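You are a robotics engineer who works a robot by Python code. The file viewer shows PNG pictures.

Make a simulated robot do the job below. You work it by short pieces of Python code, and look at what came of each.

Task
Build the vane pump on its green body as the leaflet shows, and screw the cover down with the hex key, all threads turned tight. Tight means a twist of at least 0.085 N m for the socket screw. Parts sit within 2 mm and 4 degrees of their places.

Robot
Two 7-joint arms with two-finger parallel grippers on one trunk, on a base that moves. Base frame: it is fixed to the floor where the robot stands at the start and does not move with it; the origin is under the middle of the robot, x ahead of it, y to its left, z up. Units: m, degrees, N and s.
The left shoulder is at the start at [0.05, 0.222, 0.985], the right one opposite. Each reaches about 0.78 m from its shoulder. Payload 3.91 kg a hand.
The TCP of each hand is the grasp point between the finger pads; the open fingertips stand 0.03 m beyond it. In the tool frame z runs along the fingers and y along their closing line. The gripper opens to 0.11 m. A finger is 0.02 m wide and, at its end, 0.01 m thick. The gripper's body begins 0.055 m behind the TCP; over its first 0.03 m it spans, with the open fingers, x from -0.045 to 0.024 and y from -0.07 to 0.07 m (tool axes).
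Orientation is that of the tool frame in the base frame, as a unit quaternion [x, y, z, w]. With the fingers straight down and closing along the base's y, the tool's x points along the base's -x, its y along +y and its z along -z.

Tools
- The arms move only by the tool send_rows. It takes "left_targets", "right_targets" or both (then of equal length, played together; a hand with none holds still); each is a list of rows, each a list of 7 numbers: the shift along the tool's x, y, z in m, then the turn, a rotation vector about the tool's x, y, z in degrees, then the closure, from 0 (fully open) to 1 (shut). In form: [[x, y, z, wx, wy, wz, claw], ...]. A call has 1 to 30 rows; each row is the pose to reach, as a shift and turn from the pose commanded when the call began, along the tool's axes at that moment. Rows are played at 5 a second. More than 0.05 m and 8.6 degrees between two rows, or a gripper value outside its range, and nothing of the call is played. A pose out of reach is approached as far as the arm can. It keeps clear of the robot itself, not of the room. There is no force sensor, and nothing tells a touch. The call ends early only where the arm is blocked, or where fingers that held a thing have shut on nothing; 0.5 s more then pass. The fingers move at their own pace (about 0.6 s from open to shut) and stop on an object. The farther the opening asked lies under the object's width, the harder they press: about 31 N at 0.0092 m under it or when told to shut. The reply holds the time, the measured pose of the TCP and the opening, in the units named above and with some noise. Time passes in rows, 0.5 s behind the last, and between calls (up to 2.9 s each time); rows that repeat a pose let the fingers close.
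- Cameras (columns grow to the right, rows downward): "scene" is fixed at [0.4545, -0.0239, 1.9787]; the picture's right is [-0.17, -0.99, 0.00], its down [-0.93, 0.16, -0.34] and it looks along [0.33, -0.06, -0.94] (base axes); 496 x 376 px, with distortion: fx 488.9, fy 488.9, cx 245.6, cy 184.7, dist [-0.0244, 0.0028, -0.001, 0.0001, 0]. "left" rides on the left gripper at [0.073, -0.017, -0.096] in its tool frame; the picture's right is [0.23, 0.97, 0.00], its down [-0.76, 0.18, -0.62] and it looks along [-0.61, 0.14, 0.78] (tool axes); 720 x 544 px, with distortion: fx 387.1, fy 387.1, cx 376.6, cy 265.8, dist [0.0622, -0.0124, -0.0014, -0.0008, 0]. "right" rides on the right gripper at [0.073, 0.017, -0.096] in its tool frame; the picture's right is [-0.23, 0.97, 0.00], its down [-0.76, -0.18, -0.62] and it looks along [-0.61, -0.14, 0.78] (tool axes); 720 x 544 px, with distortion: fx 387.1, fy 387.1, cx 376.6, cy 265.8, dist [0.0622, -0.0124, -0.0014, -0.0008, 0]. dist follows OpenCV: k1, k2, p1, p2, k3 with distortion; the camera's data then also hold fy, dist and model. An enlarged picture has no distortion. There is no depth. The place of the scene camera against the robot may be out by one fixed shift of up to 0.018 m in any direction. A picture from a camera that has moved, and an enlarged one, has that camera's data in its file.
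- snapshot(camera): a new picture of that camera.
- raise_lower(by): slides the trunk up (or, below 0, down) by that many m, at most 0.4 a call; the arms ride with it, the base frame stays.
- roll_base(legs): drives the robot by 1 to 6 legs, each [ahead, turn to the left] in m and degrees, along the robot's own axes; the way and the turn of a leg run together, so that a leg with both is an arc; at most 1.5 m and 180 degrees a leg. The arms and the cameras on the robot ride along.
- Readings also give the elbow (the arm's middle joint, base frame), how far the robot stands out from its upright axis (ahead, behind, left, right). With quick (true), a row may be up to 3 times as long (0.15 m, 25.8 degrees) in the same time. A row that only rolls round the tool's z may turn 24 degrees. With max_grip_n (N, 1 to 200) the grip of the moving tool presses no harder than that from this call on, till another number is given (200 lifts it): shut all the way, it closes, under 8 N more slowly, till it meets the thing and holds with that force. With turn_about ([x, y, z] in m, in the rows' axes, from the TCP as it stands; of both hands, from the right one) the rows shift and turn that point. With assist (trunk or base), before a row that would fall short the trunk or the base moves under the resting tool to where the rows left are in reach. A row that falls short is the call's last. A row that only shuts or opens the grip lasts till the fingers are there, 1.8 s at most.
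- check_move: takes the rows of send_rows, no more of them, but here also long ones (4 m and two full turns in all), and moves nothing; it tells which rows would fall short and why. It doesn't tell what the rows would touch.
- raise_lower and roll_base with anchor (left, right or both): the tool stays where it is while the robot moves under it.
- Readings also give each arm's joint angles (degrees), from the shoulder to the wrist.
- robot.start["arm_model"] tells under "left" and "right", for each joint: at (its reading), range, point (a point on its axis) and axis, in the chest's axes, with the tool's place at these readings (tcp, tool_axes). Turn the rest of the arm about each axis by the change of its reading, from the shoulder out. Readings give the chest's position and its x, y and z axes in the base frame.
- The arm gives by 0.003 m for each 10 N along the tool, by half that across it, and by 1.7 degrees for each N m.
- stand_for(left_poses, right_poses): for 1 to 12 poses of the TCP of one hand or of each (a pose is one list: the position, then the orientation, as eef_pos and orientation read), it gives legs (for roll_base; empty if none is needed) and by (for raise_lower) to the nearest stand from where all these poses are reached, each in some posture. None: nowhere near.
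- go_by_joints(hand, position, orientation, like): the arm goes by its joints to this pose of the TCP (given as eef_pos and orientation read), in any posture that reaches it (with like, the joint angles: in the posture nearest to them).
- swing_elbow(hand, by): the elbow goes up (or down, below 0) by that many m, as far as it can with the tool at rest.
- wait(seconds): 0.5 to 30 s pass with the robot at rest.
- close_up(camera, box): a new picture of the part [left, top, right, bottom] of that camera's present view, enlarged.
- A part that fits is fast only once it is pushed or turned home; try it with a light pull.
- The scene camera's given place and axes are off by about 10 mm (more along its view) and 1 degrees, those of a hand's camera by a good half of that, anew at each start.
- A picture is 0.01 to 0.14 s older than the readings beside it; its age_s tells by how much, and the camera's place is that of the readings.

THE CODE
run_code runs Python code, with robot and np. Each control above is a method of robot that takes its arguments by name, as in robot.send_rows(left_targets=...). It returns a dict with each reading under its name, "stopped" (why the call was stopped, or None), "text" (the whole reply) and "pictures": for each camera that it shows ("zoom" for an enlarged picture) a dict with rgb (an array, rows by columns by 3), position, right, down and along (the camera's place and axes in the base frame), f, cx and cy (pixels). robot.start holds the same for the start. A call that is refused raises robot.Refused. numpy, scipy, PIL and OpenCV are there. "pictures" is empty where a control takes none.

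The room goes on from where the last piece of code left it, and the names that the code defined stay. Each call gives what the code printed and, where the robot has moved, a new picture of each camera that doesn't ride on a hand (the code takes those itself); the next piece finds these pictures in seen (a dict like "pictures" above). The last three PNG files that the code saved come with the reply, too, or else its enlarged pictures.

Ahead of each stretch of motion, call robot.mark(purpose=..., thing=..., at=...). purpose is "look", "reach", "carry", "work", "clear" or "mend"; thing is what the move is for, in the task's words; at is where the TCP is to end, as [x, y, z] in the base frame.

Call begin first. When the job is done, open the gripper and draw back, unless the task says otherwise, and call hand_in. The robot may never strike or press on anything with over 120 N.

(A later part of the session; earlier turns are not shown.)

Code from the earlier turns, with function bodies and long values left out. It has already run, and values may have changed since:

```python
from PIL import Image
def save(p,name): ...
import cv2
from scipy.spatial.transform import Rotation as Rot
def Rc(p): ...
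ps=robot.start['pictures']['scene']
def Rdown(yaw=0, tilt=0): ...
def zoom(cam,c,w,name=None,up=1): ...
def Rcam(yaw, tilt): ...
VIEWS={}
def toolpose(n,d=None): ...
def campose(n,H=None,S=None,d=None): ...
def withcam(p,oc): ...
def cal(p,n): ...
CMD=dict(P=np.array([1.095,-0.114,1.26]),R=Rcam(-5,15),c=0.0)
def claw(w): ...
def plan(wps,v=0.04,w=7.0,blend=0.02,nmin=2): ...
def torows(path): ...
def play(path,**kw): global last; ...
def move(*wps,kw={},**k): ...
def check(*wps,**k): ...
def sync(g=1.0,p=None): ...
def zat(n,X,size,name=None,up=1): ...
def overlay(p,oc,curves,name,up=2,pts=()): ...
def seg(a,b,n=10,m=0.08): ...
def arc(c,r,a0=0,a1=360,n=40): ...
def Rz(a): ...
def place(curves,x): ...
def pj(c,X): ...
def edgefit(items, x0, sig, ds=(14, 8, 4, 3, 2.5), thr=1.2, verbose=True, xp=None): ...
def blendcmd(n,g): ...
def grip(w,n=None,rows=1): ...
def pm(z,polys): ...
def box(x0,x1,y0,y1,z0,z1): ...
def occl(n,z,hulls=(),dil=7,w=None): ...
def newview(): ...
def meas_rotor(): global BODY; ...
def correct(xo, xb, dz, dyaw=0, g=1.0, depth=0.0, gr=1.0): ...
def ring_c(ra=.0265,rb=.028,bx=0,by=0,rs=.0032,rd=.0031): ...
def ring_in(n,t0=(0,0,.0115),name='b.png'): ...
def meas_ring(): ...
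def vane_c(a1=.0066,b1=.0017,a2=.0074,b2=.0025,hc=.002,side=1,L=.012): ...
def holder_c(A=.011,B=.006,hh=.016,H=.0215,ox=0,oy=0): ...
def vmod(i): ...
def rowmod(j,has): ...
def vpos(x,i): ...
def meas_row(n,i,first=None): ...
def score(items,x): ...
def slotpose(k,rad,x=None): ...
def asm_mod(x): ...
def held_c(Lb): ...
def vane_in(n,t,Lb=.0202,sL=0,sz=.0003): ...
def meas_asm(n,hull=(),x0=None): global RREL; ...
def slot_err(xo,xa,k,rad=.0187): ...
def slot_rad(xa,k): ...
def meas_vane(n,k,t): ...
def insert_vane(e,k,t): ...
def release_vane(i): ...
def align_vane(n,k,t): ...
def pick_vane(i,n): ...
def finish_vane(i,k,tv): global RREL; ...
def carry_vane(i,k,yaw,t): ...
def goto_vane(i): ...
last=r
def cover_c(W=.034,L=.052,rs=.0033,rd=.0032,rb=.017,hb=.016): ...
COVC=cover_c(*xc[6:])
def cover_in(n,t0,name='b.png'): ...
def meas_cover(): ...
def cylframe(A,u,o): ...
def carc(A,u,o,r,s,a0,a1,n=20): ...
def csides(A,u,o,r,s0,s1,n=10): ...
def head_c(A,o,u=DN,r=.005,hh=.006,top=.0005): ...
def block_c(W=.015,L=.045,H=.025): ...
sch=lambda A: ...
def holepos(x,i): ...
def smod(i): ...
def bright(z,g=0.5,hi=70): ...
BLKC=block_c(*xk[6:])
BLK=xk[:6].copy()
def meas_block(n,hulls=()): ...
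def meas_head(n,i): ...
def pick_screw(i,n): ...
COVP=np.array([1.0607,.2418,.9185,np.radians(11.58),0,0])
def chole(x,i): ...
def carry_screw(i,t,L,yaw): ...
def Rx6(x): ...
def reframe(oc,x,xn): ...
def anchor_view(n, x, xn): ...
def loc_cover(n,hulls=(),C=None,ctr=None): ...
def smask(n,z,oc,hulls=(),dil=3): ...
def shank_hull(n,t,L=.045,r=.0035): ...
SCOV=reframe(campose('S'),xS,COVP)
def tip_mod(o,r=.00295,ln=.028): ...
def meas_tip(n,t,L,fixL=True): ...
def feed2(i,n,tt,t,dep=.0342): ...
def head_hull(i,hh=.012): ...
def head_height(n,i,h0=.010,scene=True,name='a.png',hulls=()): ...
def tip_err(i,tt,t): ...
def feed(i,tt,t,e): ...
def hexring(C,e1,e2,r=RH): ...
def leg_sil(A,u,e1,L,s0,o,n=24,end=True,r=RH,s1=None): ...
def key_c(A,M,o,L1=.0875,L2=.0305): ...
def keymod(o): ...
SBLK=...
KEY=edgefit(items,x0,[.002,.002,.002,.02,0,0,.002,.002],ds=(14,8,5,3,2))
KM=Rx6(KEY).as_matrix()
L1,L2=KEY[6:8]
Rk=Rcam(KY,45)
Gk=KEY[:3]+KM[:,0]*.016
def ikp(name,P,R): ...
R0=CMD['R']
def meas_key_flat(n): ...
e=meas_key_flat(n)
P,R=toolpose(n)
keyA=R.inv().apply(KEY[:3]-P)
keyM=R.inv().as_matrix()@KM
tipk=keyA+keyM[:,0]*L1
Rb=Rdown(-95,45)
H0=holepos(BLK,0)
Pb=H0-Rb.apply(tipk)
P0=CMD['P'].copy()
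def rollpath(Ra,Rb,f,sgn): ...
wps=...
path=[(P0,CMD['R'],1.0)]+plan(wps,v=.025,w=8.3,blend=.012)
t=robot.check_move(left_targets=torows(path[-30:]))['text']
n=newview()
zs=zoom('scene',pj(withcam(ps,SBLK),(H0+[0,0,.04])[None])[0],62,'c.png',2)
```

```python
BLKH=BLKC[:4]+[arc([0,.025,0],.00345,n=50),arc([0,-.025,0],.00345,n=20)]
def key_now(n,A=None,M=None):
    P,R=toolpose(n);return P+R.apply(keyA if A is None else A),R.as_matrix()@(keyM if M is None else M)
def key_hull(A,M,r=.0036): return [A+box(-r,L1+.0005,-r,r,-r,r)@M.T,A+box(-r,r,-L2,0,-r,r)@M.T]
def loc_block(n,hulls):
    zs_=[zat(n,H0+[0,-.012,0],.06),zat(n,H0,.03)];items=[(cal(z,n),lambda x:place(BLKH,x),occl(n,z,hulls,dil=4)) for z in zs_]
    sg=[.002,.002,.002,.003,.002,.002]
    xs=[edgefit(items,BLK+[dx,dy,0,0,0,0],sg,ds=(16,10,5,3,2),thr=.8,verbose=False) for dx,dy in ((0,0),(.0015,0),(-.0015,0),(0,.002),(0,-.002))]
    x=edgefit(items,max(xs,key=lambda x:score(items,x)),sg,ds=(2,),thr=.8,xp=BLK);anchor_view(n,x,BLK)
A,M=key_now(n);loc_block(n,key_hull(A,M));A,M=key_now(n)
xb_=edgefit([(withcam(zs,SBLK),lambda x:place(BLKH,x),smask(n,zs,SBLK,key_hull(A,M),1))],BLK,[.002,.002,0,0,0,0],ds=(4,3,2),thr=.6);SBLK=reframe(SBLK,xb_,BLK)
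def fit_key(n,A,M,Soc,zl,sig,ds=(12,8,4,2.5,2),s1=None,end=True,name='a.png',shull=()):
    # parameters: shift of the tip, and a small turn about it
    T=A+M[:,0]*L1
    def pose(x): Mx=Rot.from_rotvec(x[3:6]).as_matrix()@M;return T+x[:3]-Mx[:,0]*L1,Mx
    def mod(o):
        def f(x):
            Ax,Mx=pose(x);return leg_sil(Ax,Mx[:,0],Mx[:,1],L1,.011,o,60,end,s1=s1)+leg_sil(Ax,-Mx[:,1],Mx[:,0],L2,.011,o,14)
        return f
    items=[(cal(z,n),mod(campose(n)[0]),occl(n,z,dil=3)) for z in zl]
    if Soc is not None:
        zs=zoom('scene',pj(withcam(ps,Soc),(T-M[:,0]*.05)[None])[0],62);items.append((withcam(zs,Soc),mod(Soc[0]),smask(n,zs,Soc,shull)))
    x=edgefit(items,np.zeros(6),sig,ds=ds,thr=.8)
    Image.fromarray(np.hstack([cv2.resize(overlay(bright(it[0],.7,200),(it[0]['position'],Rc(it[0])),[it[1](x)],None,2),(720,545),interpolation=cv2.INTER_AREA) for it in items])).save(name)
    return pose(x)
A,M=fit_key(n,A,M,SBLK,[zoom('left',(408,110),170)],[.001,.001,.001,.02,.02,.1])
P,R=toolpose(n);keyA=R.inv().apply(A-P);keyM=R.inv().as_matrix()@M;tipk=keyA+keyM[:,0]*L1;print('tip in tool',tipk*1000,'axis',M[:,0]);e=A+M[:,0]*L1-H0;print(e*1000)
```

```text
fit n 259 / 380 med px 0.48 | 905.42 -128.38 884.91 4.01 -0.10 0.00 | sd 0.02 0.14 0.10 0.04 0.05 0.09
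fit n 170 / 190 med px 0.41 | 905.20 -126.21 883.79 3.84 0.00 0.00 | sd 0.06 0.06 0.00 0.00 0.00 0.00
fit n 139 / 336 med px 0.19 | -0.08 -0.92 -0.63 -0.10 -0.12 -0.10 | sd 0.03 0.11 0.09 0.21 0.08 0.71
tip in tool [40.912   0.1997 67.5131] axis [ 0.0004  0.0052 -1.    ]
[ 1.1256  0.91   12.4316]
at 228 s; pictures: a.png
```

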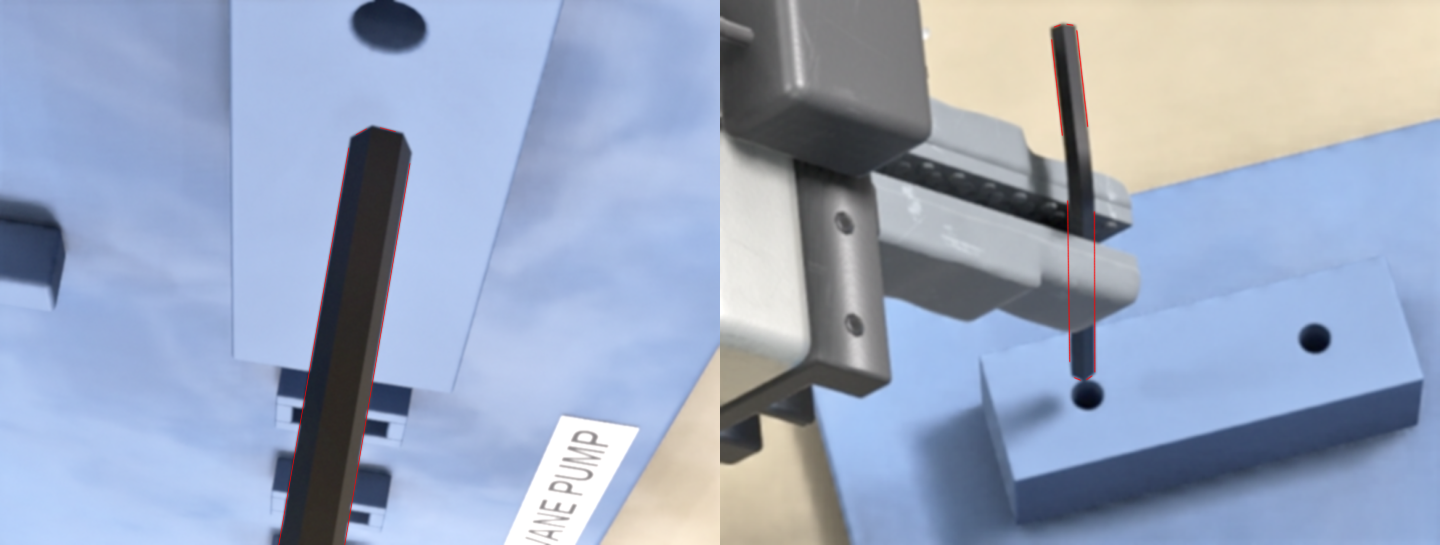

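```python
def key_over_hole(end=True):
    n=newview();A,M=key_now(n);loc_block(n,key_hull(A,M));A,M=key_now(n);T=A+M[:,0]*L1
    if T[2]-H0[2]<.0005: end=False
    A,M=fit_key(n,A,M,SBLK,[zoom('left',(408,110),170)],[.0005,.0005,.0005,.003,.003,.02],ds=(6,4,2.5,2),end=end,s1=L1-.005+min(0,T[2]-H0[2]))
    e=A+M[:,0]*L1-H0;print('KEY TIP ERR',(e*1000).round(2),'axis',M[:,0]);return n,e
def key_into_hole(e):
    P=CMD['P']-e*[.8,.8,1]+[0,0,.003];move((P+[0,0,.004],CMD['R']),(P,CMD['R']),v=.008,blend=.001)
    for hgt in (.0012,.0008,.0005,.0005,None):
        n,e=key_over_hole()
        if (np.linalg.norm(e[:2])<.0005 and e[2]<.0035) or hgt is None:break
        move((CMD['P']-e*[.75,.75,1]+[0,0,min(hgt,max(e[2],.0005))],CMD['R']),nmin=1)
    assert np.linalg.norm(e[:2])<.0007
    move((CMD['P']-e*[.6,.6,1]-[0,0,.003],CMD['R']),v=.005)
    return key_over_hole()
n,e=key_into_hole(e)
```

```text
t 229.0 P [ 0.9079 -0.0855  0.9646] err mm [ 3.8 -1.4  0.2] rot [-0.17  0.2  -0.25] w 0.0054 q [100.0, 118.2, -100.5, 98.7, -69.0, 50.7, 142.3] chest [0.3013, 0.1986, 1.1317] stopped None
cam-read mm [-2.14  0.58  1.47] [0.25 0.11 0.07]
fit n 136 / 380 med px 0.49 | 905.72 -127.71 885.02 3.85 0.03 -0.00 | sd 0.02 0.16 0.11 0.05 0.11 0.11
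fit n 128 / 336 med px 0.36 | -0.03 0.64 0.37 -0.06 -0.03 -0.24 | sd 0.04 0.12 0.10 0.13 0.09 0.50
KEY TIP ERR [ 0.9  -0.59  4.02] axis [ 0.0005  0.002  -1.    ]
t 229.9 P [ 0.9057 -0.0841  0.9609] err mm [ 2.2 -0.5 -0.7] rot [-0.2   0.23 -0.18] w 0.0054 q [99.9, 118.4, -101.1, 99.0, -69.0, 50.0, 142.1] chest [0.3013, 0.1985, 1.1317] stopped None
cam-read mm [-0.48 -1.52  0.15] [ 0.24 -0.    0.07]
fit n 164 / 380 med px 0.42 | 905.80 -128.57 884.69 4.00 -0.19 -0.03 | sd 0.02 0.14 0.09 0.04 0.05 0.08
fit n 106 / 316 med px 0.27 | -0.02 0.18 -0.03 -0.08 0.01 0.16 | sd 0.04 0.13 0.30 0.14 0.09 0.49
KEY TIP ERR [-0.41  0.13 -0.3 ] axis [ 0.      0.0049 -1.    ]
t 230.5 P [ 0.9067 -0.0834  0.9577] err mm [ 3.   0.3 -1.2] rot [-0.21  0.08 -0.12] w 0.0054 q [99.9, 118.6, -101.6, 99.0, -68.8, 49.5, 141.6] chest [0.3013, 0.1985, 1.1317] stopped None
cam-read mm [-2.03  0.23  1.29] [ 0.09  0.13 -0.02]
fit n 167 / 380 med px 0.51 | 906.11 -127.92 884.90 3.98 -0.22 -0.07 | sd 0.02 0.15 0.09 0.05 0.06 0.08
fit n 98 / 316 med px 0.24 | -0.01 0.02 -0.09 -0.07 -0.00 0.20 | sd 0.04 0.14 0.31 0.14 0.10 0.49
KEY TIP ERR [-0.4   0.77 -3.16] axis [ 0.0007  0.0038 -1.    ]
at 231 s; pictures: scene, a.png
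```

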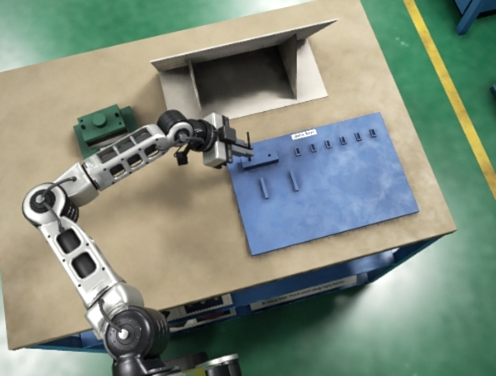

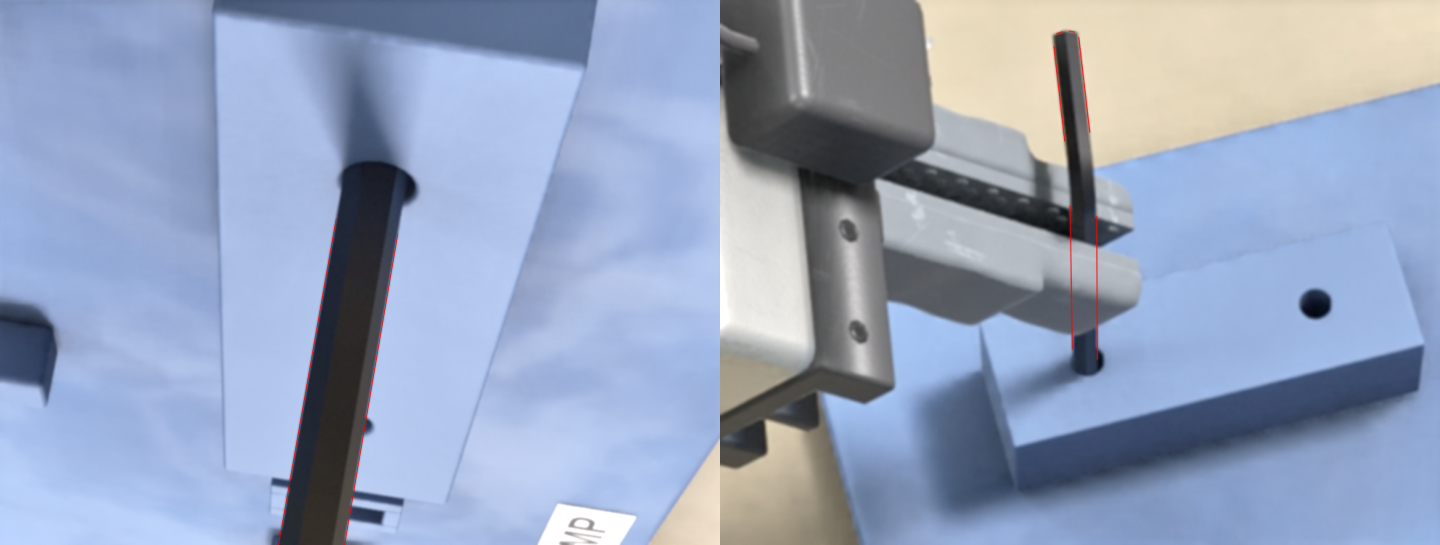

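```python
move((CMD['P']-e*[.8,.8,1]-[0,0,.0243],CMD['R']),v=.008)
n=newview();Pstand,Rstand=CMD['P'].copy(),CMD['R'];Aexp,Mexp=key_now(n)
grip(.024,200);n=newview();save(VIEWS[n]['p'],'b.png')
A0=H0+[0,0,L1-.0248];M0=np.array([[0,0,-1.],-Rz(-5).apply([1,0,0]),np.cross([0,0,-1.],-Rz(-5).apply([1,0,0]))]).T
zs=zoom('scene',pj(withcam(ps,SBLK),(H0+[0,0,.04])[None])[0],62,'c.png',2)
print(Aexp,A0,Mexp,M0)
```

```text
t 231.9 P [ 0.9073 -0.0851  0.9373] err mm [ 3.3 -0.8 -0.5] rot [-0.1   0.25  0.08] w 0.0054 q [99.9, 117.9, -105.5, 98.0, -67.7, 46.2, 139.3] chest [0.3012, 0.1986, 1.1317] stopped None
cam-read mm [-1.9  -1.55  1.05] [ 0.04  0.01 -0.19]
t 232.5 P [ 0.9073 -0.085   0.9372] err mm [ 3.3 -0.7 -0.6] rot [-0.1   0.25  0.08] w 0.0244 q [99.9, 117.9, -105.5, 98.0, -67.7, 46.1, 139.3] chest [0.3013, 0.1986, 1.1317] stopped None
cam-read mm [-1.89 -1.55  0.93] [ 0.05  0.01 -0.19]
[ 0.9045 -0.105   0.9533] [ 0.9035 -0.1012  0.9511] [[ 0.0002 -0.9963  0.0858]
 [ 0.0027  0.0858  0.9963]
 [-1.      0.      0.0027]] [[ 0.     -0.9962  0.0872]
 [ 0.      0.0872  0.9962]
 [-1.     -0.      0.    ]]
at 233 s; pictures: scene, b.png, c.png
```

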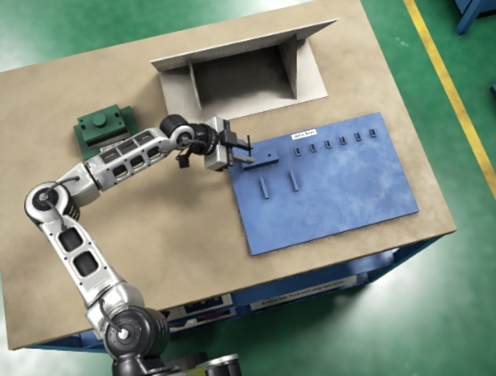

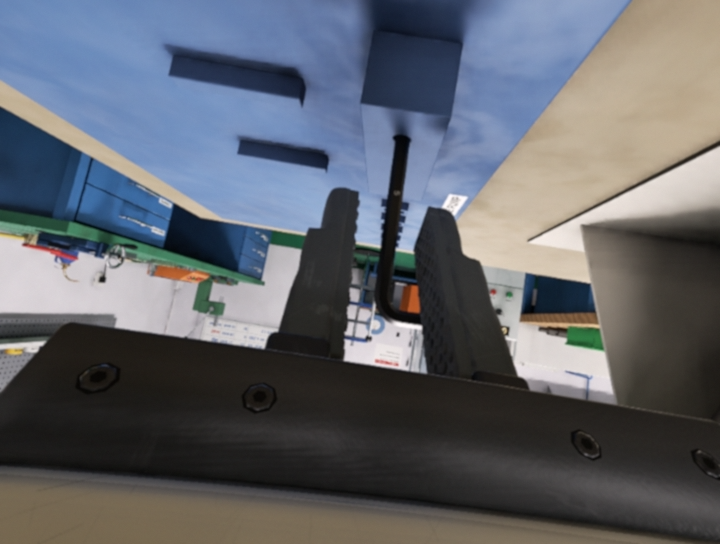

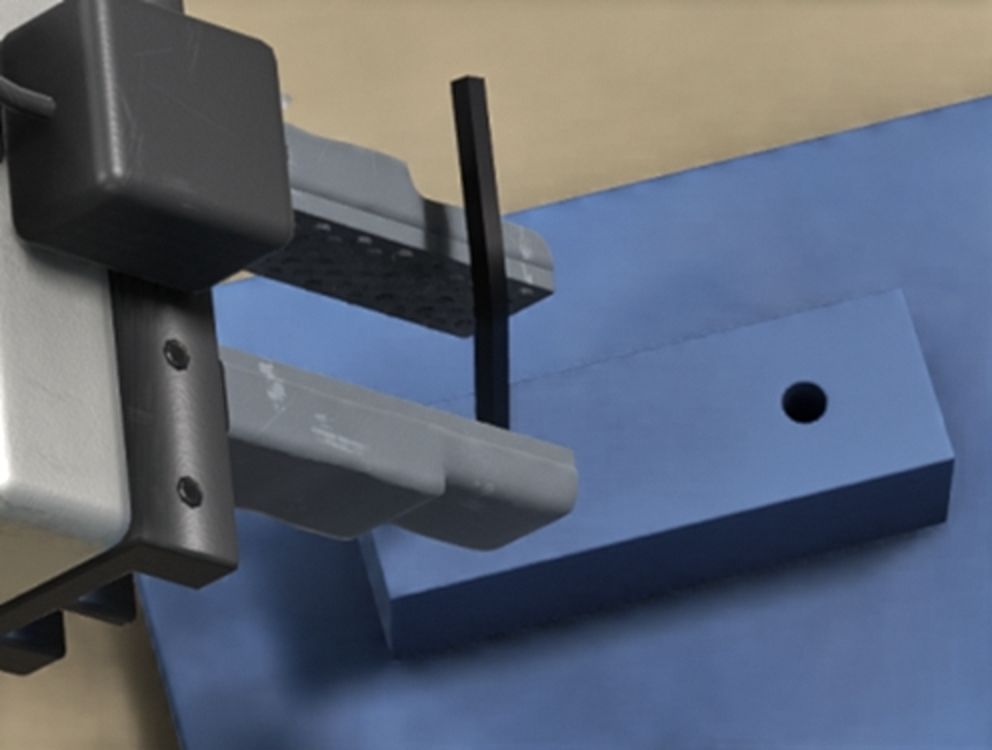

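```python
BLKH0=BLKH;BLKH=BLKH0+[seg([s*.015,.045,0],[s*.015,.045,-.025],20) for s in (-1,1)]+[seg([.015,.045,-.0252],[-.015,.045,-.0252],20)]
def loc_block(n,hulls,side=True):
    C=BLKH if side else BLKH0
    zs_=[zat(n,H0+[0,.005,-.005],.06),zat(n,H0,.03)] if side else [zat(n,BLK[:3],.09),zat(n,H0,.04)]
    items=[(cal(z,n),lambda x:place(C,x),occl(n,z,hulls,dil=4)) for z in zs_];sg=[.002,.002,.002,.003,.002,.002]
    xs=[edgefit(items,BLK+[dx,dy,dz,0,0,0],sg,ds=(16,10,5,3,2),thr=.8,verbose=False) for dx,dy,dz in ((0,0,0),(.0015,0,0),(-.0015,0,0),(0,.002,0),(0,-.002,0),(.001,-.0025,.001))]
    x=edgefit(items,max(xs,key=lambda x:score(items,x)),sg,ds=(2,),thr=.8,xp=BLK);overlay(zs_[0],campose(n),[place(C,x)],'b.png',1);anchor_view(n,x,BLK)
loc_block(n,key_hull(A0,M0,.005));Pside,Rside=toolpose(n)
Mi=Rot.from_rotvec([0,.012,0]).as_matrix()@M0
A,M=fit_key(n,H0-Mi[:,0]*(L1-.0248),Mi,SBLK,[zoom('left',(395,230),290)],[.001,.001,.001,.03,.03,.1],end=False,s1=L1-.03)
print(A,M[:,0],np.degrees(np.arctan2(-M[1,1],-M[0,1])),(A+M[:,0]*L1-H0)*1000)
```

```text
fit n 199 / 500 med px 0.27 | 905.89 -129.35 884.48 3.97 0.07 0.06 | sd 0.02 0.09 0.07 0.04 0.07 0.07
fit n 216 / 316 med px 0.25 | -0.14 -0.58 -0.25 0.07 1.23 -0.71 | sd 0.09 0.35 0.11 0.32 0.09 0.43
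[ 0.9061 -0.1019  0.9508] [-0.0335  0.0015 -0.9994] -5.714592846741457 [ -0.4368  -0.5765 -25.0526]
at 233 s; pictures: b.png, a.png
```

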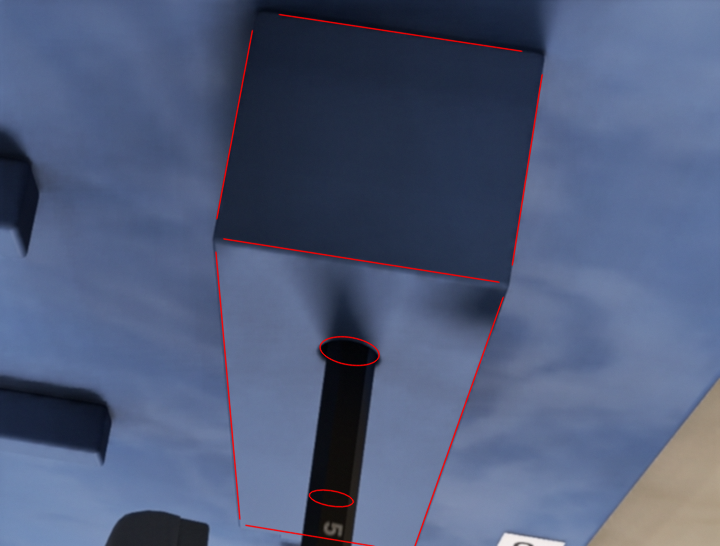

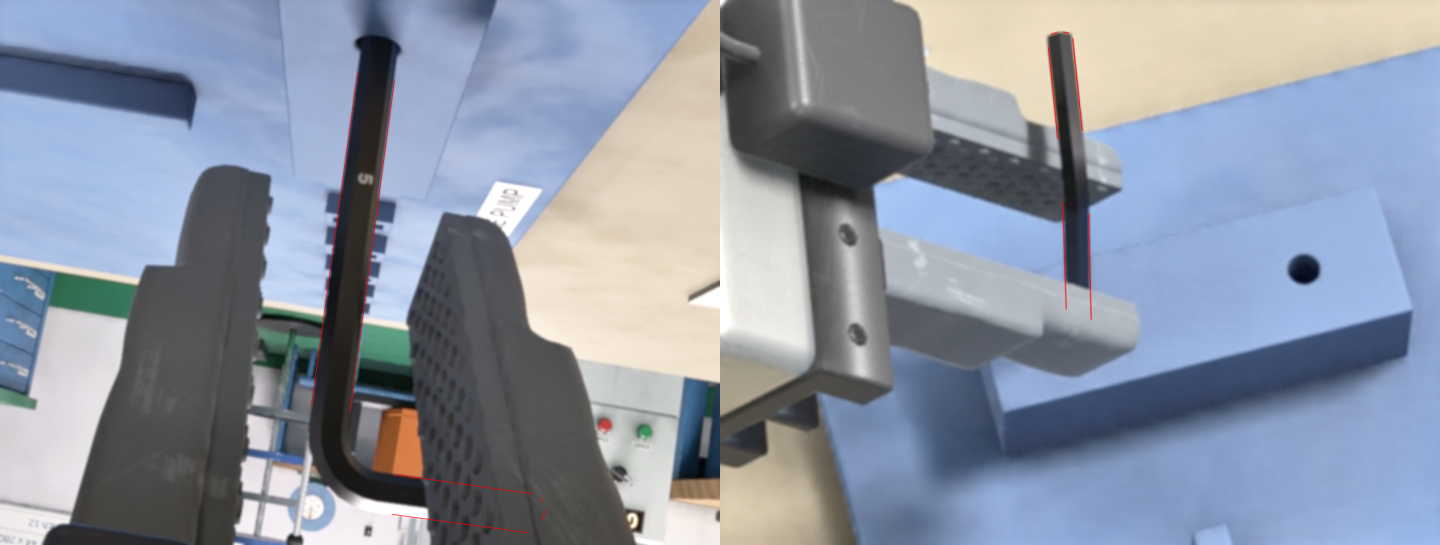

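```python
Ast,Mst=A.copy(),M.copy()
Rc_=Rot.from_matrix(np.array([-M[:,1],np.cross(M[:,0],-M[:,1]),M[:,0]]).T);Gc=A+M[:,0]*.022+[0,.0003,0]
robot.mark(purpose='reach',thing='hex key',at=[float(a) for a in Gc])
blendcmd(n,.6);P0=CMD['P'].copy();R0=CMD['R']
wps=[(P0+[0,.028,.03],R0),(P0+[0,.03,.068],rollpath(R0,Rc_,.2,1)),(Gc-M[:,0]*.082,Rc_),(Gc-M[:,0]*.03,Rc_)]
t=check(*wps,v=.025,w=8.3,blend=.008);assert t.startswith('every'),t
move(*wps,v=.025,w=8.3,blend=.008)
n=newview();loc_block(n,key_hull(A,M,.005),False);blendcmd(n,.8)
move((Gc-M[:,0]*.015,Rc_),(Gc,Rc_),v=.016,blend=.003)
def axis_err():
    n=newview();loc_block(n,key_hull(Ast,Mst,.005),False);P,R=toolpose(n)
    a=R.inv().apply(Ast-P);b=R.inv().apply(Ast+Mst[:,0]*L1-P);print('corner in tool',(a*1000).round(2),'tip',(b*1000).round(2));save(VIEWS[n]['p'],'a.png');return n,a,b
n,a,b=axis_err()
```

```text
act-cmd [ 1.64  1.85 -0.83] [-0.14  0.19 -0.18]
t 236.5 P [ 0.9076 -0.103   0.9569] err mm [ 1.2 -1.4 -1.9] rot [ 0.12 -0.1   0.09] w 0.0244 q [85.5, 90.7, -82.3, 80.7, -88.7, 93.8, 70.4] chest [0.3013, 0.1986, 1.1319] stopped None
cam-read mm [-1.61  1.04 -0.  ] [0.02 0.01 0.05]
fit n 151 / 380 med px 0.16 | 905.03 -125.93 883.47 3.87 0.03 -0.00 | sd 0.06 0.02 0.12 0.07 0.11 0.11
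act-cmd [ 0.53 -1.02 -1.61] [ 0.09 -0.09  0.09]
t 237.8 P [ 0.9047 -0.102   0.931 ] err mm [-0.7 -0.4  2.2] rot [ 0.12 -0.1   0.09] w 0.0244 q [82.5, 90.8, -84.4, 81.4, -87.8, 88.8, 70.8] chest [0.3012, 0.1986, 1.1319] stopped None
cam-read mm [-0.65 -0.36  0.44] [0.02 0.04 0.14]
fit n 117 / 380 med px 0.18 | 905.13 -125.33 884.12 3.85 0.03 0.01 | sd 0.06 0.03 0.12 0.08 0.11 0.11
corner in tool [  0.98  -1.22 -19.99] tip [ 0.87 -1.04 72.15]
at 238 s; pictures: scene, b.png, a.png
```

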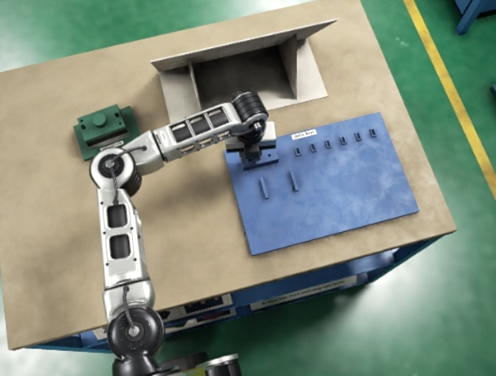

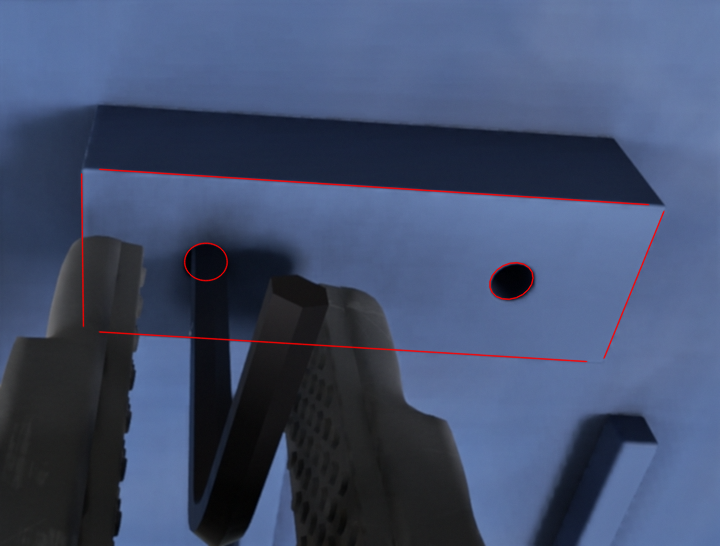

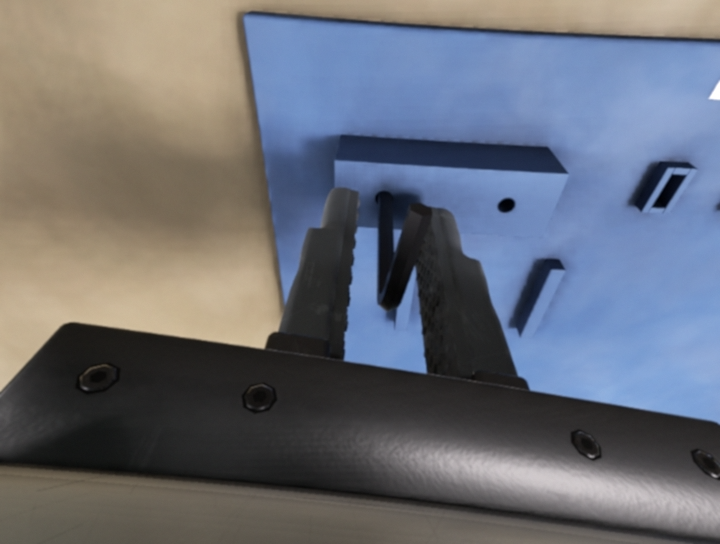

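```python
print(Ast,Mst,H0,Gc)
n,a,b=axis_err()
```

```text
[ 0.9061 -0.1019  0.9508] [[-0.0335 -0.9945  0.0995]
 [ 0.0015  0.0995  0.995 ]
 [-0.9994  0.0335 -0.0018]] [ 0.9035 -0.1012  0.8838] [ 0.9054 -0.1016  0.9288]
cam-read mm [-0.65 -0.36  0.44] [0.02 0.04 0.14]
fit n 120 / 380 med px 0.21 | 905.13 -125.33 884.11 3.85 0.03 0.00 | sd 0.06 0.03 0.12 0.08 0.11 0.11
corner in tool [  0.97  -1.21 -19.97] tip [ 0.87 -1.04 72.16]
at 238 s; pictures: b.png, a.png
```

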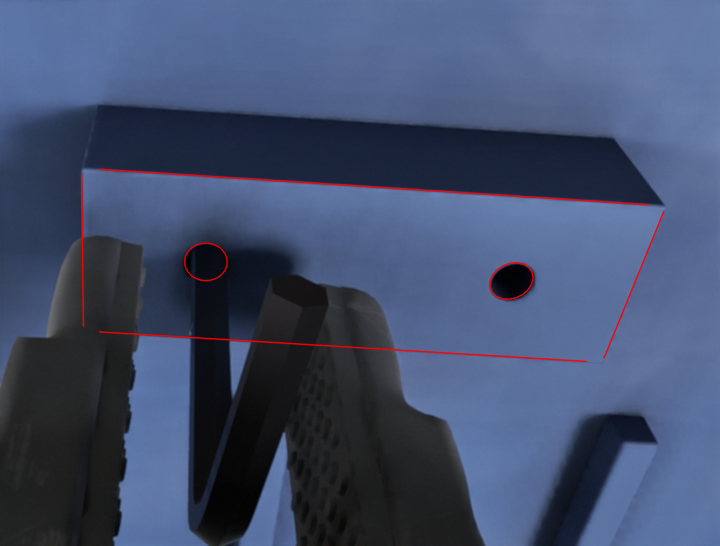

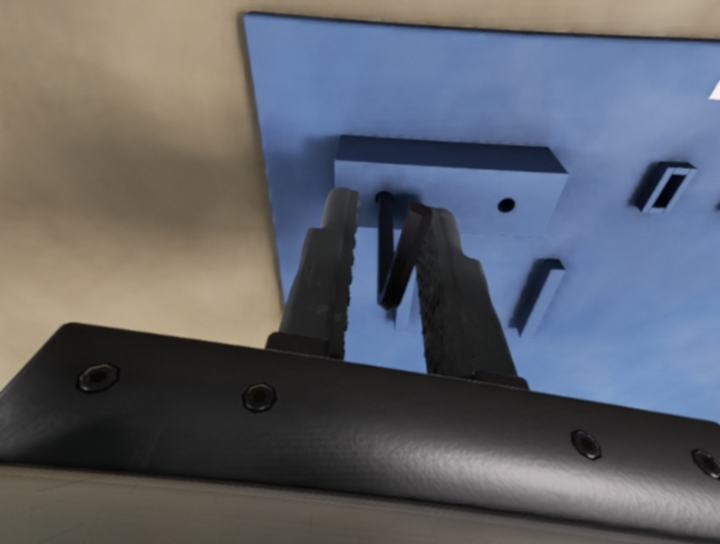

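```python
Pn=CMD['P']+0.75*CMD['R'].apply([a[0],a[1]+.0002,a[2]+.0215])
robot.mark(purpose='reach',thing='hex key',at=[float(v) for v in Pn])
move((Pn,CMD['R'],claw(.018)),nmin=1)
n,a,b=axis_err()
```

```text
t 238.5 P [ 0.9062 -0.1011  0.9297] err mm [ 0.  -0.2  2. ] rot [ 0.12 -0.1   0.09] w 0.0181 q [82.3, 91.0, -84.5, 81.4, -87.7, 88.5, 70.6] chest [0.3013, 0.1986, 1.1319] stopped None
cam-read mm [-0.94 -1.01  0.44] [-0.01 -0.04  0.06]
fit n 126 / 380 med px 0.2 | 905.66 -125.98 884.12 3.81 0.02 -0.00 | sd 0.06 0.03 0.11 0.08 0.11 0.11
corner in tool [  0.26   0.08 -21.25] tip [ 0.09  0.24 70.88]
at 239 s; pictures: scene, b.png, a.png
```

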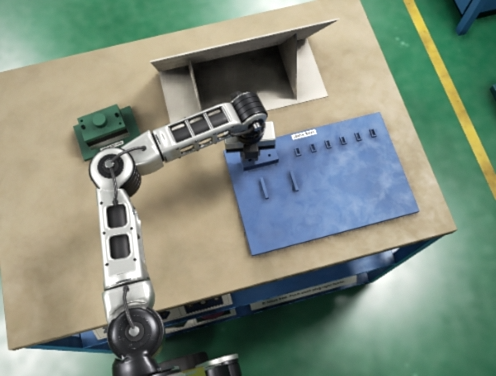

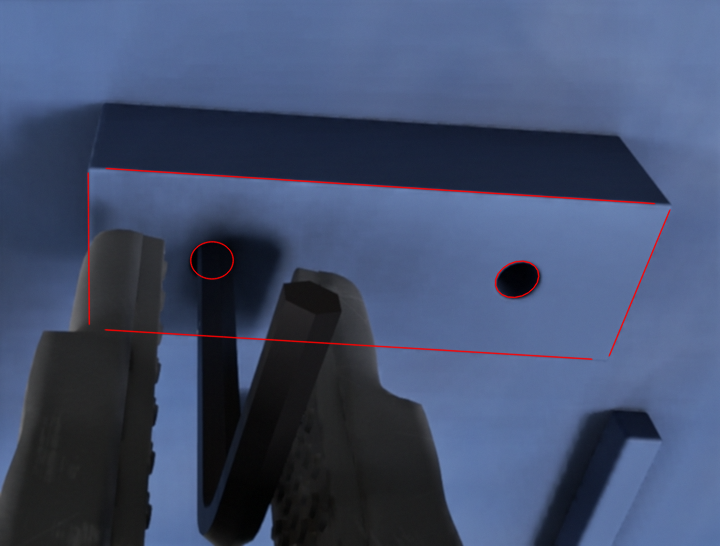

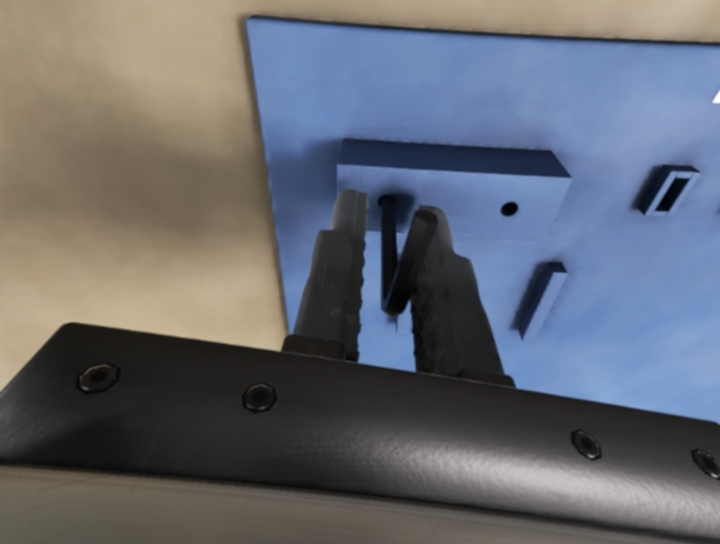

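```python
robot.mark(purpose='reach',thing='hex key',at=[float(v) for v in CMD['P']])
keyA_slant,keyM_slant=keyA.copy(),keyM.copy()
grip(0.0,7.5)
n,a,b=axis_err()
z=zoom('left',(390,250),220);Image.fromarray(bright(z,.7,200)['rgb']).save('c.png')
```

```text
t 240.1 P [ 0.9061 -0.101   0.9296] err mm [-0.1 -0.1  1.9] rot [ 0.12 -0.1   0.09] w 0.0049 q [82.3, 91.0, -84.5, 81.4, -87.8, 88.5, 70.7] chest [0.3013, 0.1986, 1.1319] stopped None
cam-read mm [-0.81 -0.96  0.41] [ 0.03 -0.06  0.07]
fit n 147 / 380 med px 0.26 | 905.65 -126.01 884.12 3.80 0.02 -0.01 | sd 0.06 0.02 0.11 0.07 0.11 0.11
corner in tool [  0.29   0.22 -21.38] tip [ 0.12  0.41 70.75]
at 240 s; pictures: scene, b.png, a.png, c.png
```

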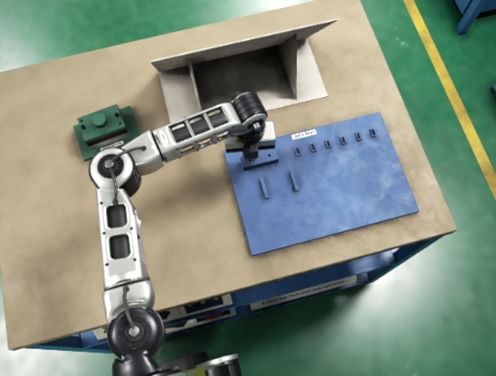

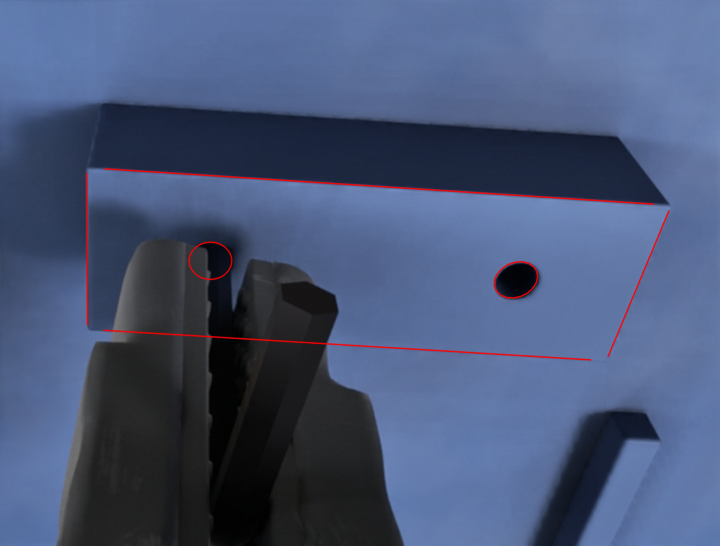

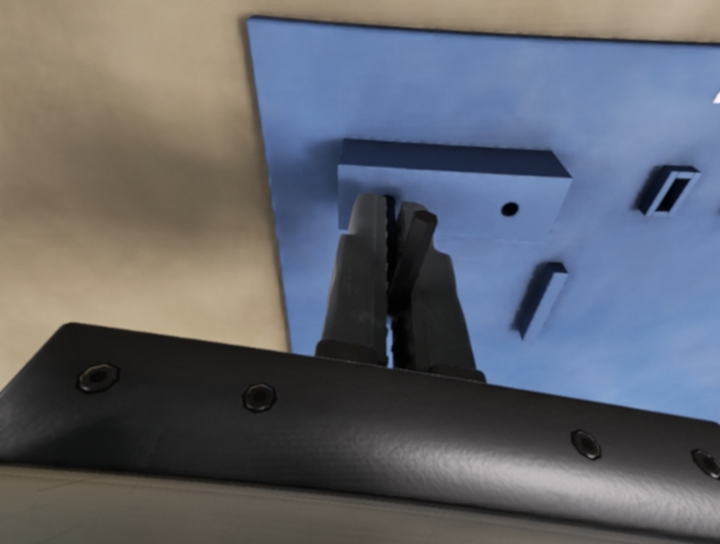

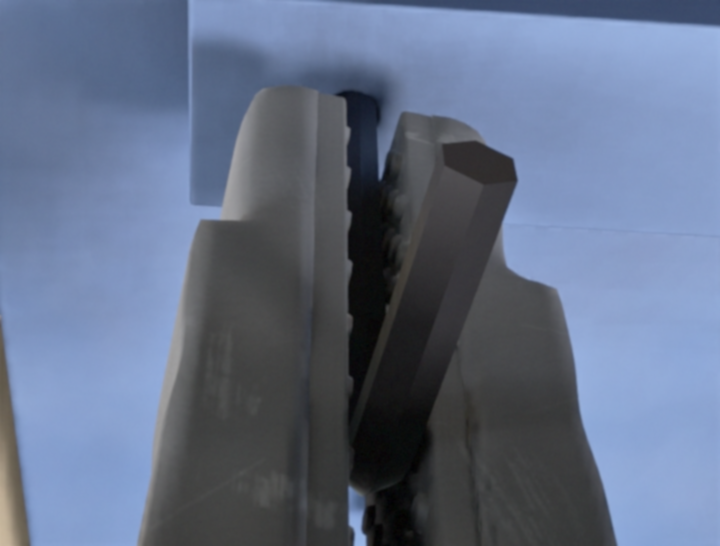

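```python
P,R=toolpose(n)
keyA=R.inv().apply(Ast-P);keyM=R.inv().as_matrix()@Mst
print(keyA,keyM)
Pkeygrip=dict(CMD); nkeygrip=n
TIP=keyA+keyM[:,0]*L1;print(TIP)
S0=chole(COVP,0);S1=chole(COVP,1);print(S0,S1,COVP)
up=-Mst[:,0]
R0_=Rcam(131.6,0);print(R0_.as_matrix())
Pov=S0+[0,0,.0101+.010]-R0_.apply(TIP)
wps=[(CMD['P']+up*.045,CMD['R']),((0.915,0.03,1.03),Rcam(30,0)),((0.96,0.20,1.04),Rcam(90,0)),(Pov+[0,0,.018],R0_),(Pov,R0_)]
path=plan(wps,v=.03,w=7.5,blend=.012);print(len(path))
for p in path: print(p[0].round(4),(p[0]+p[1].apply(TIP)).round(4))
print(robot.check_move(left_targets=torows(path[:30]))['text'])
```

```text
[ 0.0003  0.0002 -0.0214] [[-0.0018 -1.      0.003 ]
 [ 0.0021 -0.003  -1.    ]
 [ 1.     -0.0018  0.0021]]
[0.0001 0.0004 0.0708]
[1.0521 0.2839 0.9185] [1.0693 0.1997 0.9185] [1.0607 0.2418 0.9185 0.2021 0.     0.    ]
[[-0.6639  0.7478  0.    ]
 [ 0.7478  0.6639  0.    ]
 [ 0.      0.     -1.    ]]
23
[ 0.9065 -0.1009  0.9374] [ 0.9042 -0.1012  0.8667]
[ 0.9071 -0.1004  0.9565] [ 0.9049 -0.1008  0.8858]
[ 0.9084 -0.088   0.9775] [ 0.9063 -0.0884  0.9068]
[ 0.9098 -0.0621  0.9897] [ 0.9083 -0.0625  0.9189]
[ 0.9113 -0.0354  1.0014] [ 0.9103 -0.0359  0.9306]
[ 0.9128 -0.0087  1.013 ] [ 0.9124 -0.0092  0.9423]
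[0.9144 0.0178 1.0244] [0.9145 0.0174 0.9537]
[0.9181 0.0413 1.0305] [0.9184 0.041  0.9597]
[0.9235 0.062  1.0319] [0.9238 0.0618 0.9611]
[0.9289 0.0827 1.0331] [0.9293 0.0825 0.9623]
[0.9344 0.1033 1.0343] [0.9348 0.1032 0.9636]
[0.9399 0.124  1.0355] [0.9403 0.1239 0.9648]
[0.9454 0.1447 1.0367] [0.9458 0.1446 0.966 ]
[0.9508 0.1653 1.038 ] [0.9513 0.1654 0.9672]
[0.9564 0.1859 1.0391] [0.9568 0.186  0.9684]
[0.9657 0.2044 1.0391] [0.9661 0.2045 0.9684]
[0.9813 0.2194 1.0371] [0.9817 0.2195 0.9663]
[0.9974 0.234  1.0349] [0.9977 0.2342 0.9641]
[1.0135 0.2487 1.0326] [1.0138 0.2489 0.9619]
[1.0296 0.2633 1.0304] [1.0299 0.2636 0.9597]
[1.045  0.2774 1.0271] [1.0453 0.2777 0.9564]
[1.0509 0.2827 1.0175] [1.0511 0.2831 0.9467]
[1.0518 0.2836 1.0094] [1.0521 0.2839 0.9386]
every row is in reach
at 240 s; pictures: scene
```

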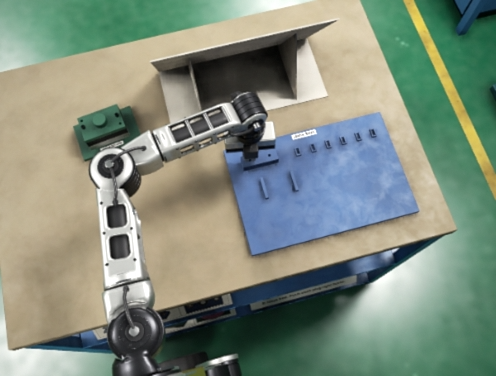

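```python
robot.mark(purpose='carry',thing='hex key',at=[float(v) for v in Pov])
P_,R_=CMD['P'].copy(),CMD['R']
play([(P_+up*d,R_,1.0) for d in (0,.003,.008,.015,.023,.032,.040,.045)],max_grip_n=25)
n=newview();A,M=key_now(n);loc_block(n,key_hull(A,M),False);A,M=key_now(n)
A2,M2=fit_key(n,A,M,SBLK,[zoom('left',(390,190),170)],[.0007,.0007,.0007,.006,.006,.02],ds=(8,6,4,2.5,2))
P,R=toolpose(n);print('corner',R.inv().apply(A2-P)*1000,'tip',R.inv().apply(A2+M2[:,0]*L1-P)*1000)
```

```text
t 242.1 P [ 0.9075 -0.1018  0.9725] err mm [-0.2 -0.9 -0.1] rot [ 0.12 -0.1   0.21] w 0.0046 q [85.6, 90.4, -79.2, 80.1, -89.3, 96.9, 70.1] chest [0.3013, 0.1986, 1.1319] stopped None
cam-read mm [-0.05  0.66  1.42] [ 0.03  0.02 -0.12]
fit n 264 / 380 med px 0.49 | 903.75 -125.58 883.26 3.85 0.08 0.06 | sd 0.06 0.02 0.12 0.06 0.10 0.10
fit n 87 / 336 med px 0.13 | -0.16 0.30 -0.24 0.04 0.26 0.13 | sd 0.09 0.04 0.19 0.13 0.05 0.32
corner [  0.5258  -0.0356 -21.1309] tip [-0.0591  0.1348 71.0002]
at 242 s; pictures: scene, b.png, a.png
```

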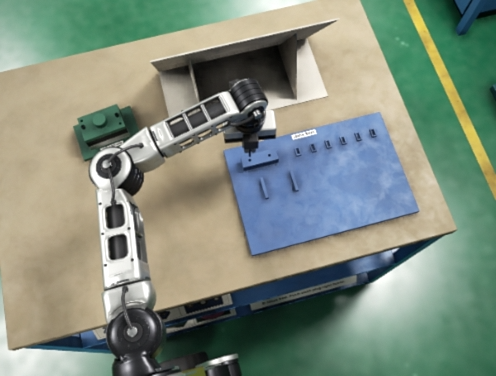

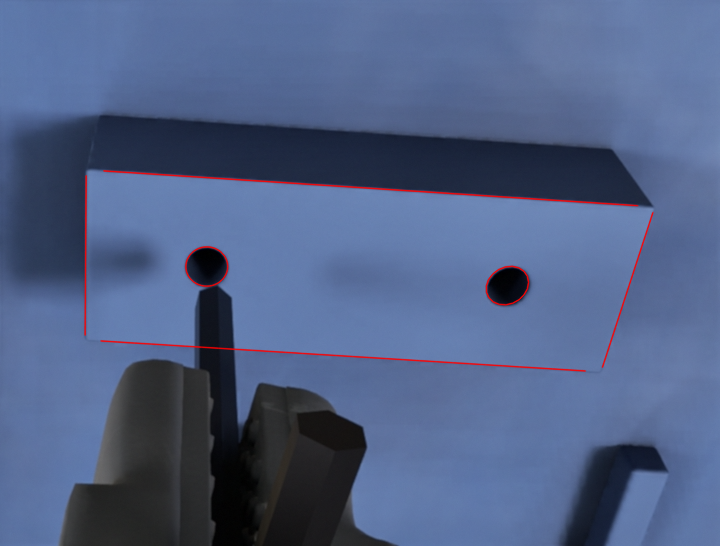

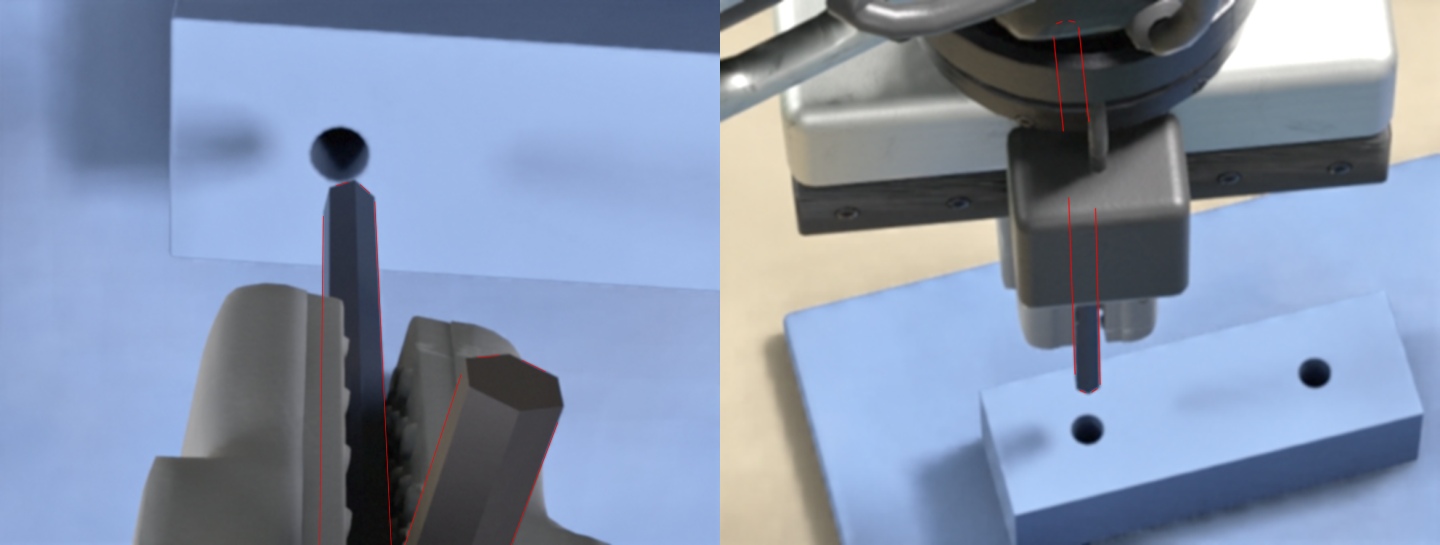

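```python
keyA=R.inv().apply(A2-P);keyM=R.inv().as_matrix()@M2;TIP=keyA+keyM[:,0]*L1
Pov=S0+[0,0,.0101+.009]-R0_.apply(TIP)
robot.mark(purpose='carry',thing='hex key',at=[float(v) for v in Pov])
move(((0.915,0.03,1.025),Rcam(35,0)),((0.96,0.20,1.04),Rcam(90,0)),(Pov+[0,0,.018],R0_),(Pov,R0_),v=.035,w=7.5,blend=.012)
n=newview();A,M=key_now(n);hl=key_hull(A,M)+head_hull(0)+head_hull(1);zc=loc_cover(n,hl);A,M=key_now(n)
overlay(zc,campose(n),[place(COVC,COVP)],'b.png',1)
A2,M2=fit_key(n,A,M,SCOV,[zoom('left',(390,190),170)],[.0005,.0005,.0005,.003,.003,.02],ds=(8,6,4,2.5,2))
print('tip over hole',((A2+M2[:,0]*L1-S0)*1000).round(2),'axis',M2[:,0],'hand-only',((A+M[:,0]*L1-S0)*1000).round(2))
z=zat(n,S0+[0,0,.011],.02);Image.fromarray(bright(z,.7,130)['rgb']).save('c.png');print(last['text'])
```

```text
t 247.1 P [1.0528 0.2842 1.0105] err mm [0.9 0.3 1.9] rot [-0.1   0.05 -0.12] w 0.0046 q [72.7, 125.4, -79.4, 51.7, -79.8, 93.3, 144.7] chest [0.3013, 0.1986, 1.1321] stopped None
cam-read mm [-1.17  0.    0.49] [-0.06  0.08 -0.09]
fit n 126 / 226 med px 0.4 | 1061.62 241.25 918.35 11.66 -0.02 -0.00 | sd 0.10 0.09 0.20 0.08 0.08 0.08
fit n 102 / 336 med px 0.2 | 0.07 -0.03 -0.31 0.04 0.04 -0.05 | sd 0.09 0.06 0.21 0.07 0.09 0.29
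tip over hole [-0.62  0.66 21.1 ] axis [ 0.0032 -0.0048 -1.    ] hand-only [-0.69  0.69 21.42]
time: 247.1
left_eef_pos: [1.0528, 0.2842, 1.0105]
left_orientation: [0.411, 0.912, -0.001, 0.0]
left_gripper_width: 0.0046
left_joint angles: [72.7, 125.4, -79.4, 51.7, -79.8, 93.3, 144.7]
left_elbow: [0.7674, 0.3336, 1.1799]
right_eef_pos: [0.0471, -0.1903, 1.2246]
right_orientation: [0.681, 0.732, 0.0, 0.0]
right_gripper_width: 0.1099
right_joint angles: [-15.7, 136.8, 41.4, 92.9, -43.4, 101.3, -148.2]
right_elbow: [-0.106, 0.0447, 1.3459]
left joints allow a turn about the tool's z of: [310.0, -30.0]
trunk travel left (down, up): [-0.373, 0.11]
robot x, y, heading: [0.3033, 0.199, -86.0]
stands out: [0.417, 0.293, 0.815, 0.491]
chest position: [0.3013, 0.1986, 1.1321]
chest axes: [[0.0716, -0.9974, 0.0], [0.9974, 0.0716, 0.0], [0.0, 0.0, 1.0]]
at 247 s; pictures: scene, b.png, a.png, c.png
```

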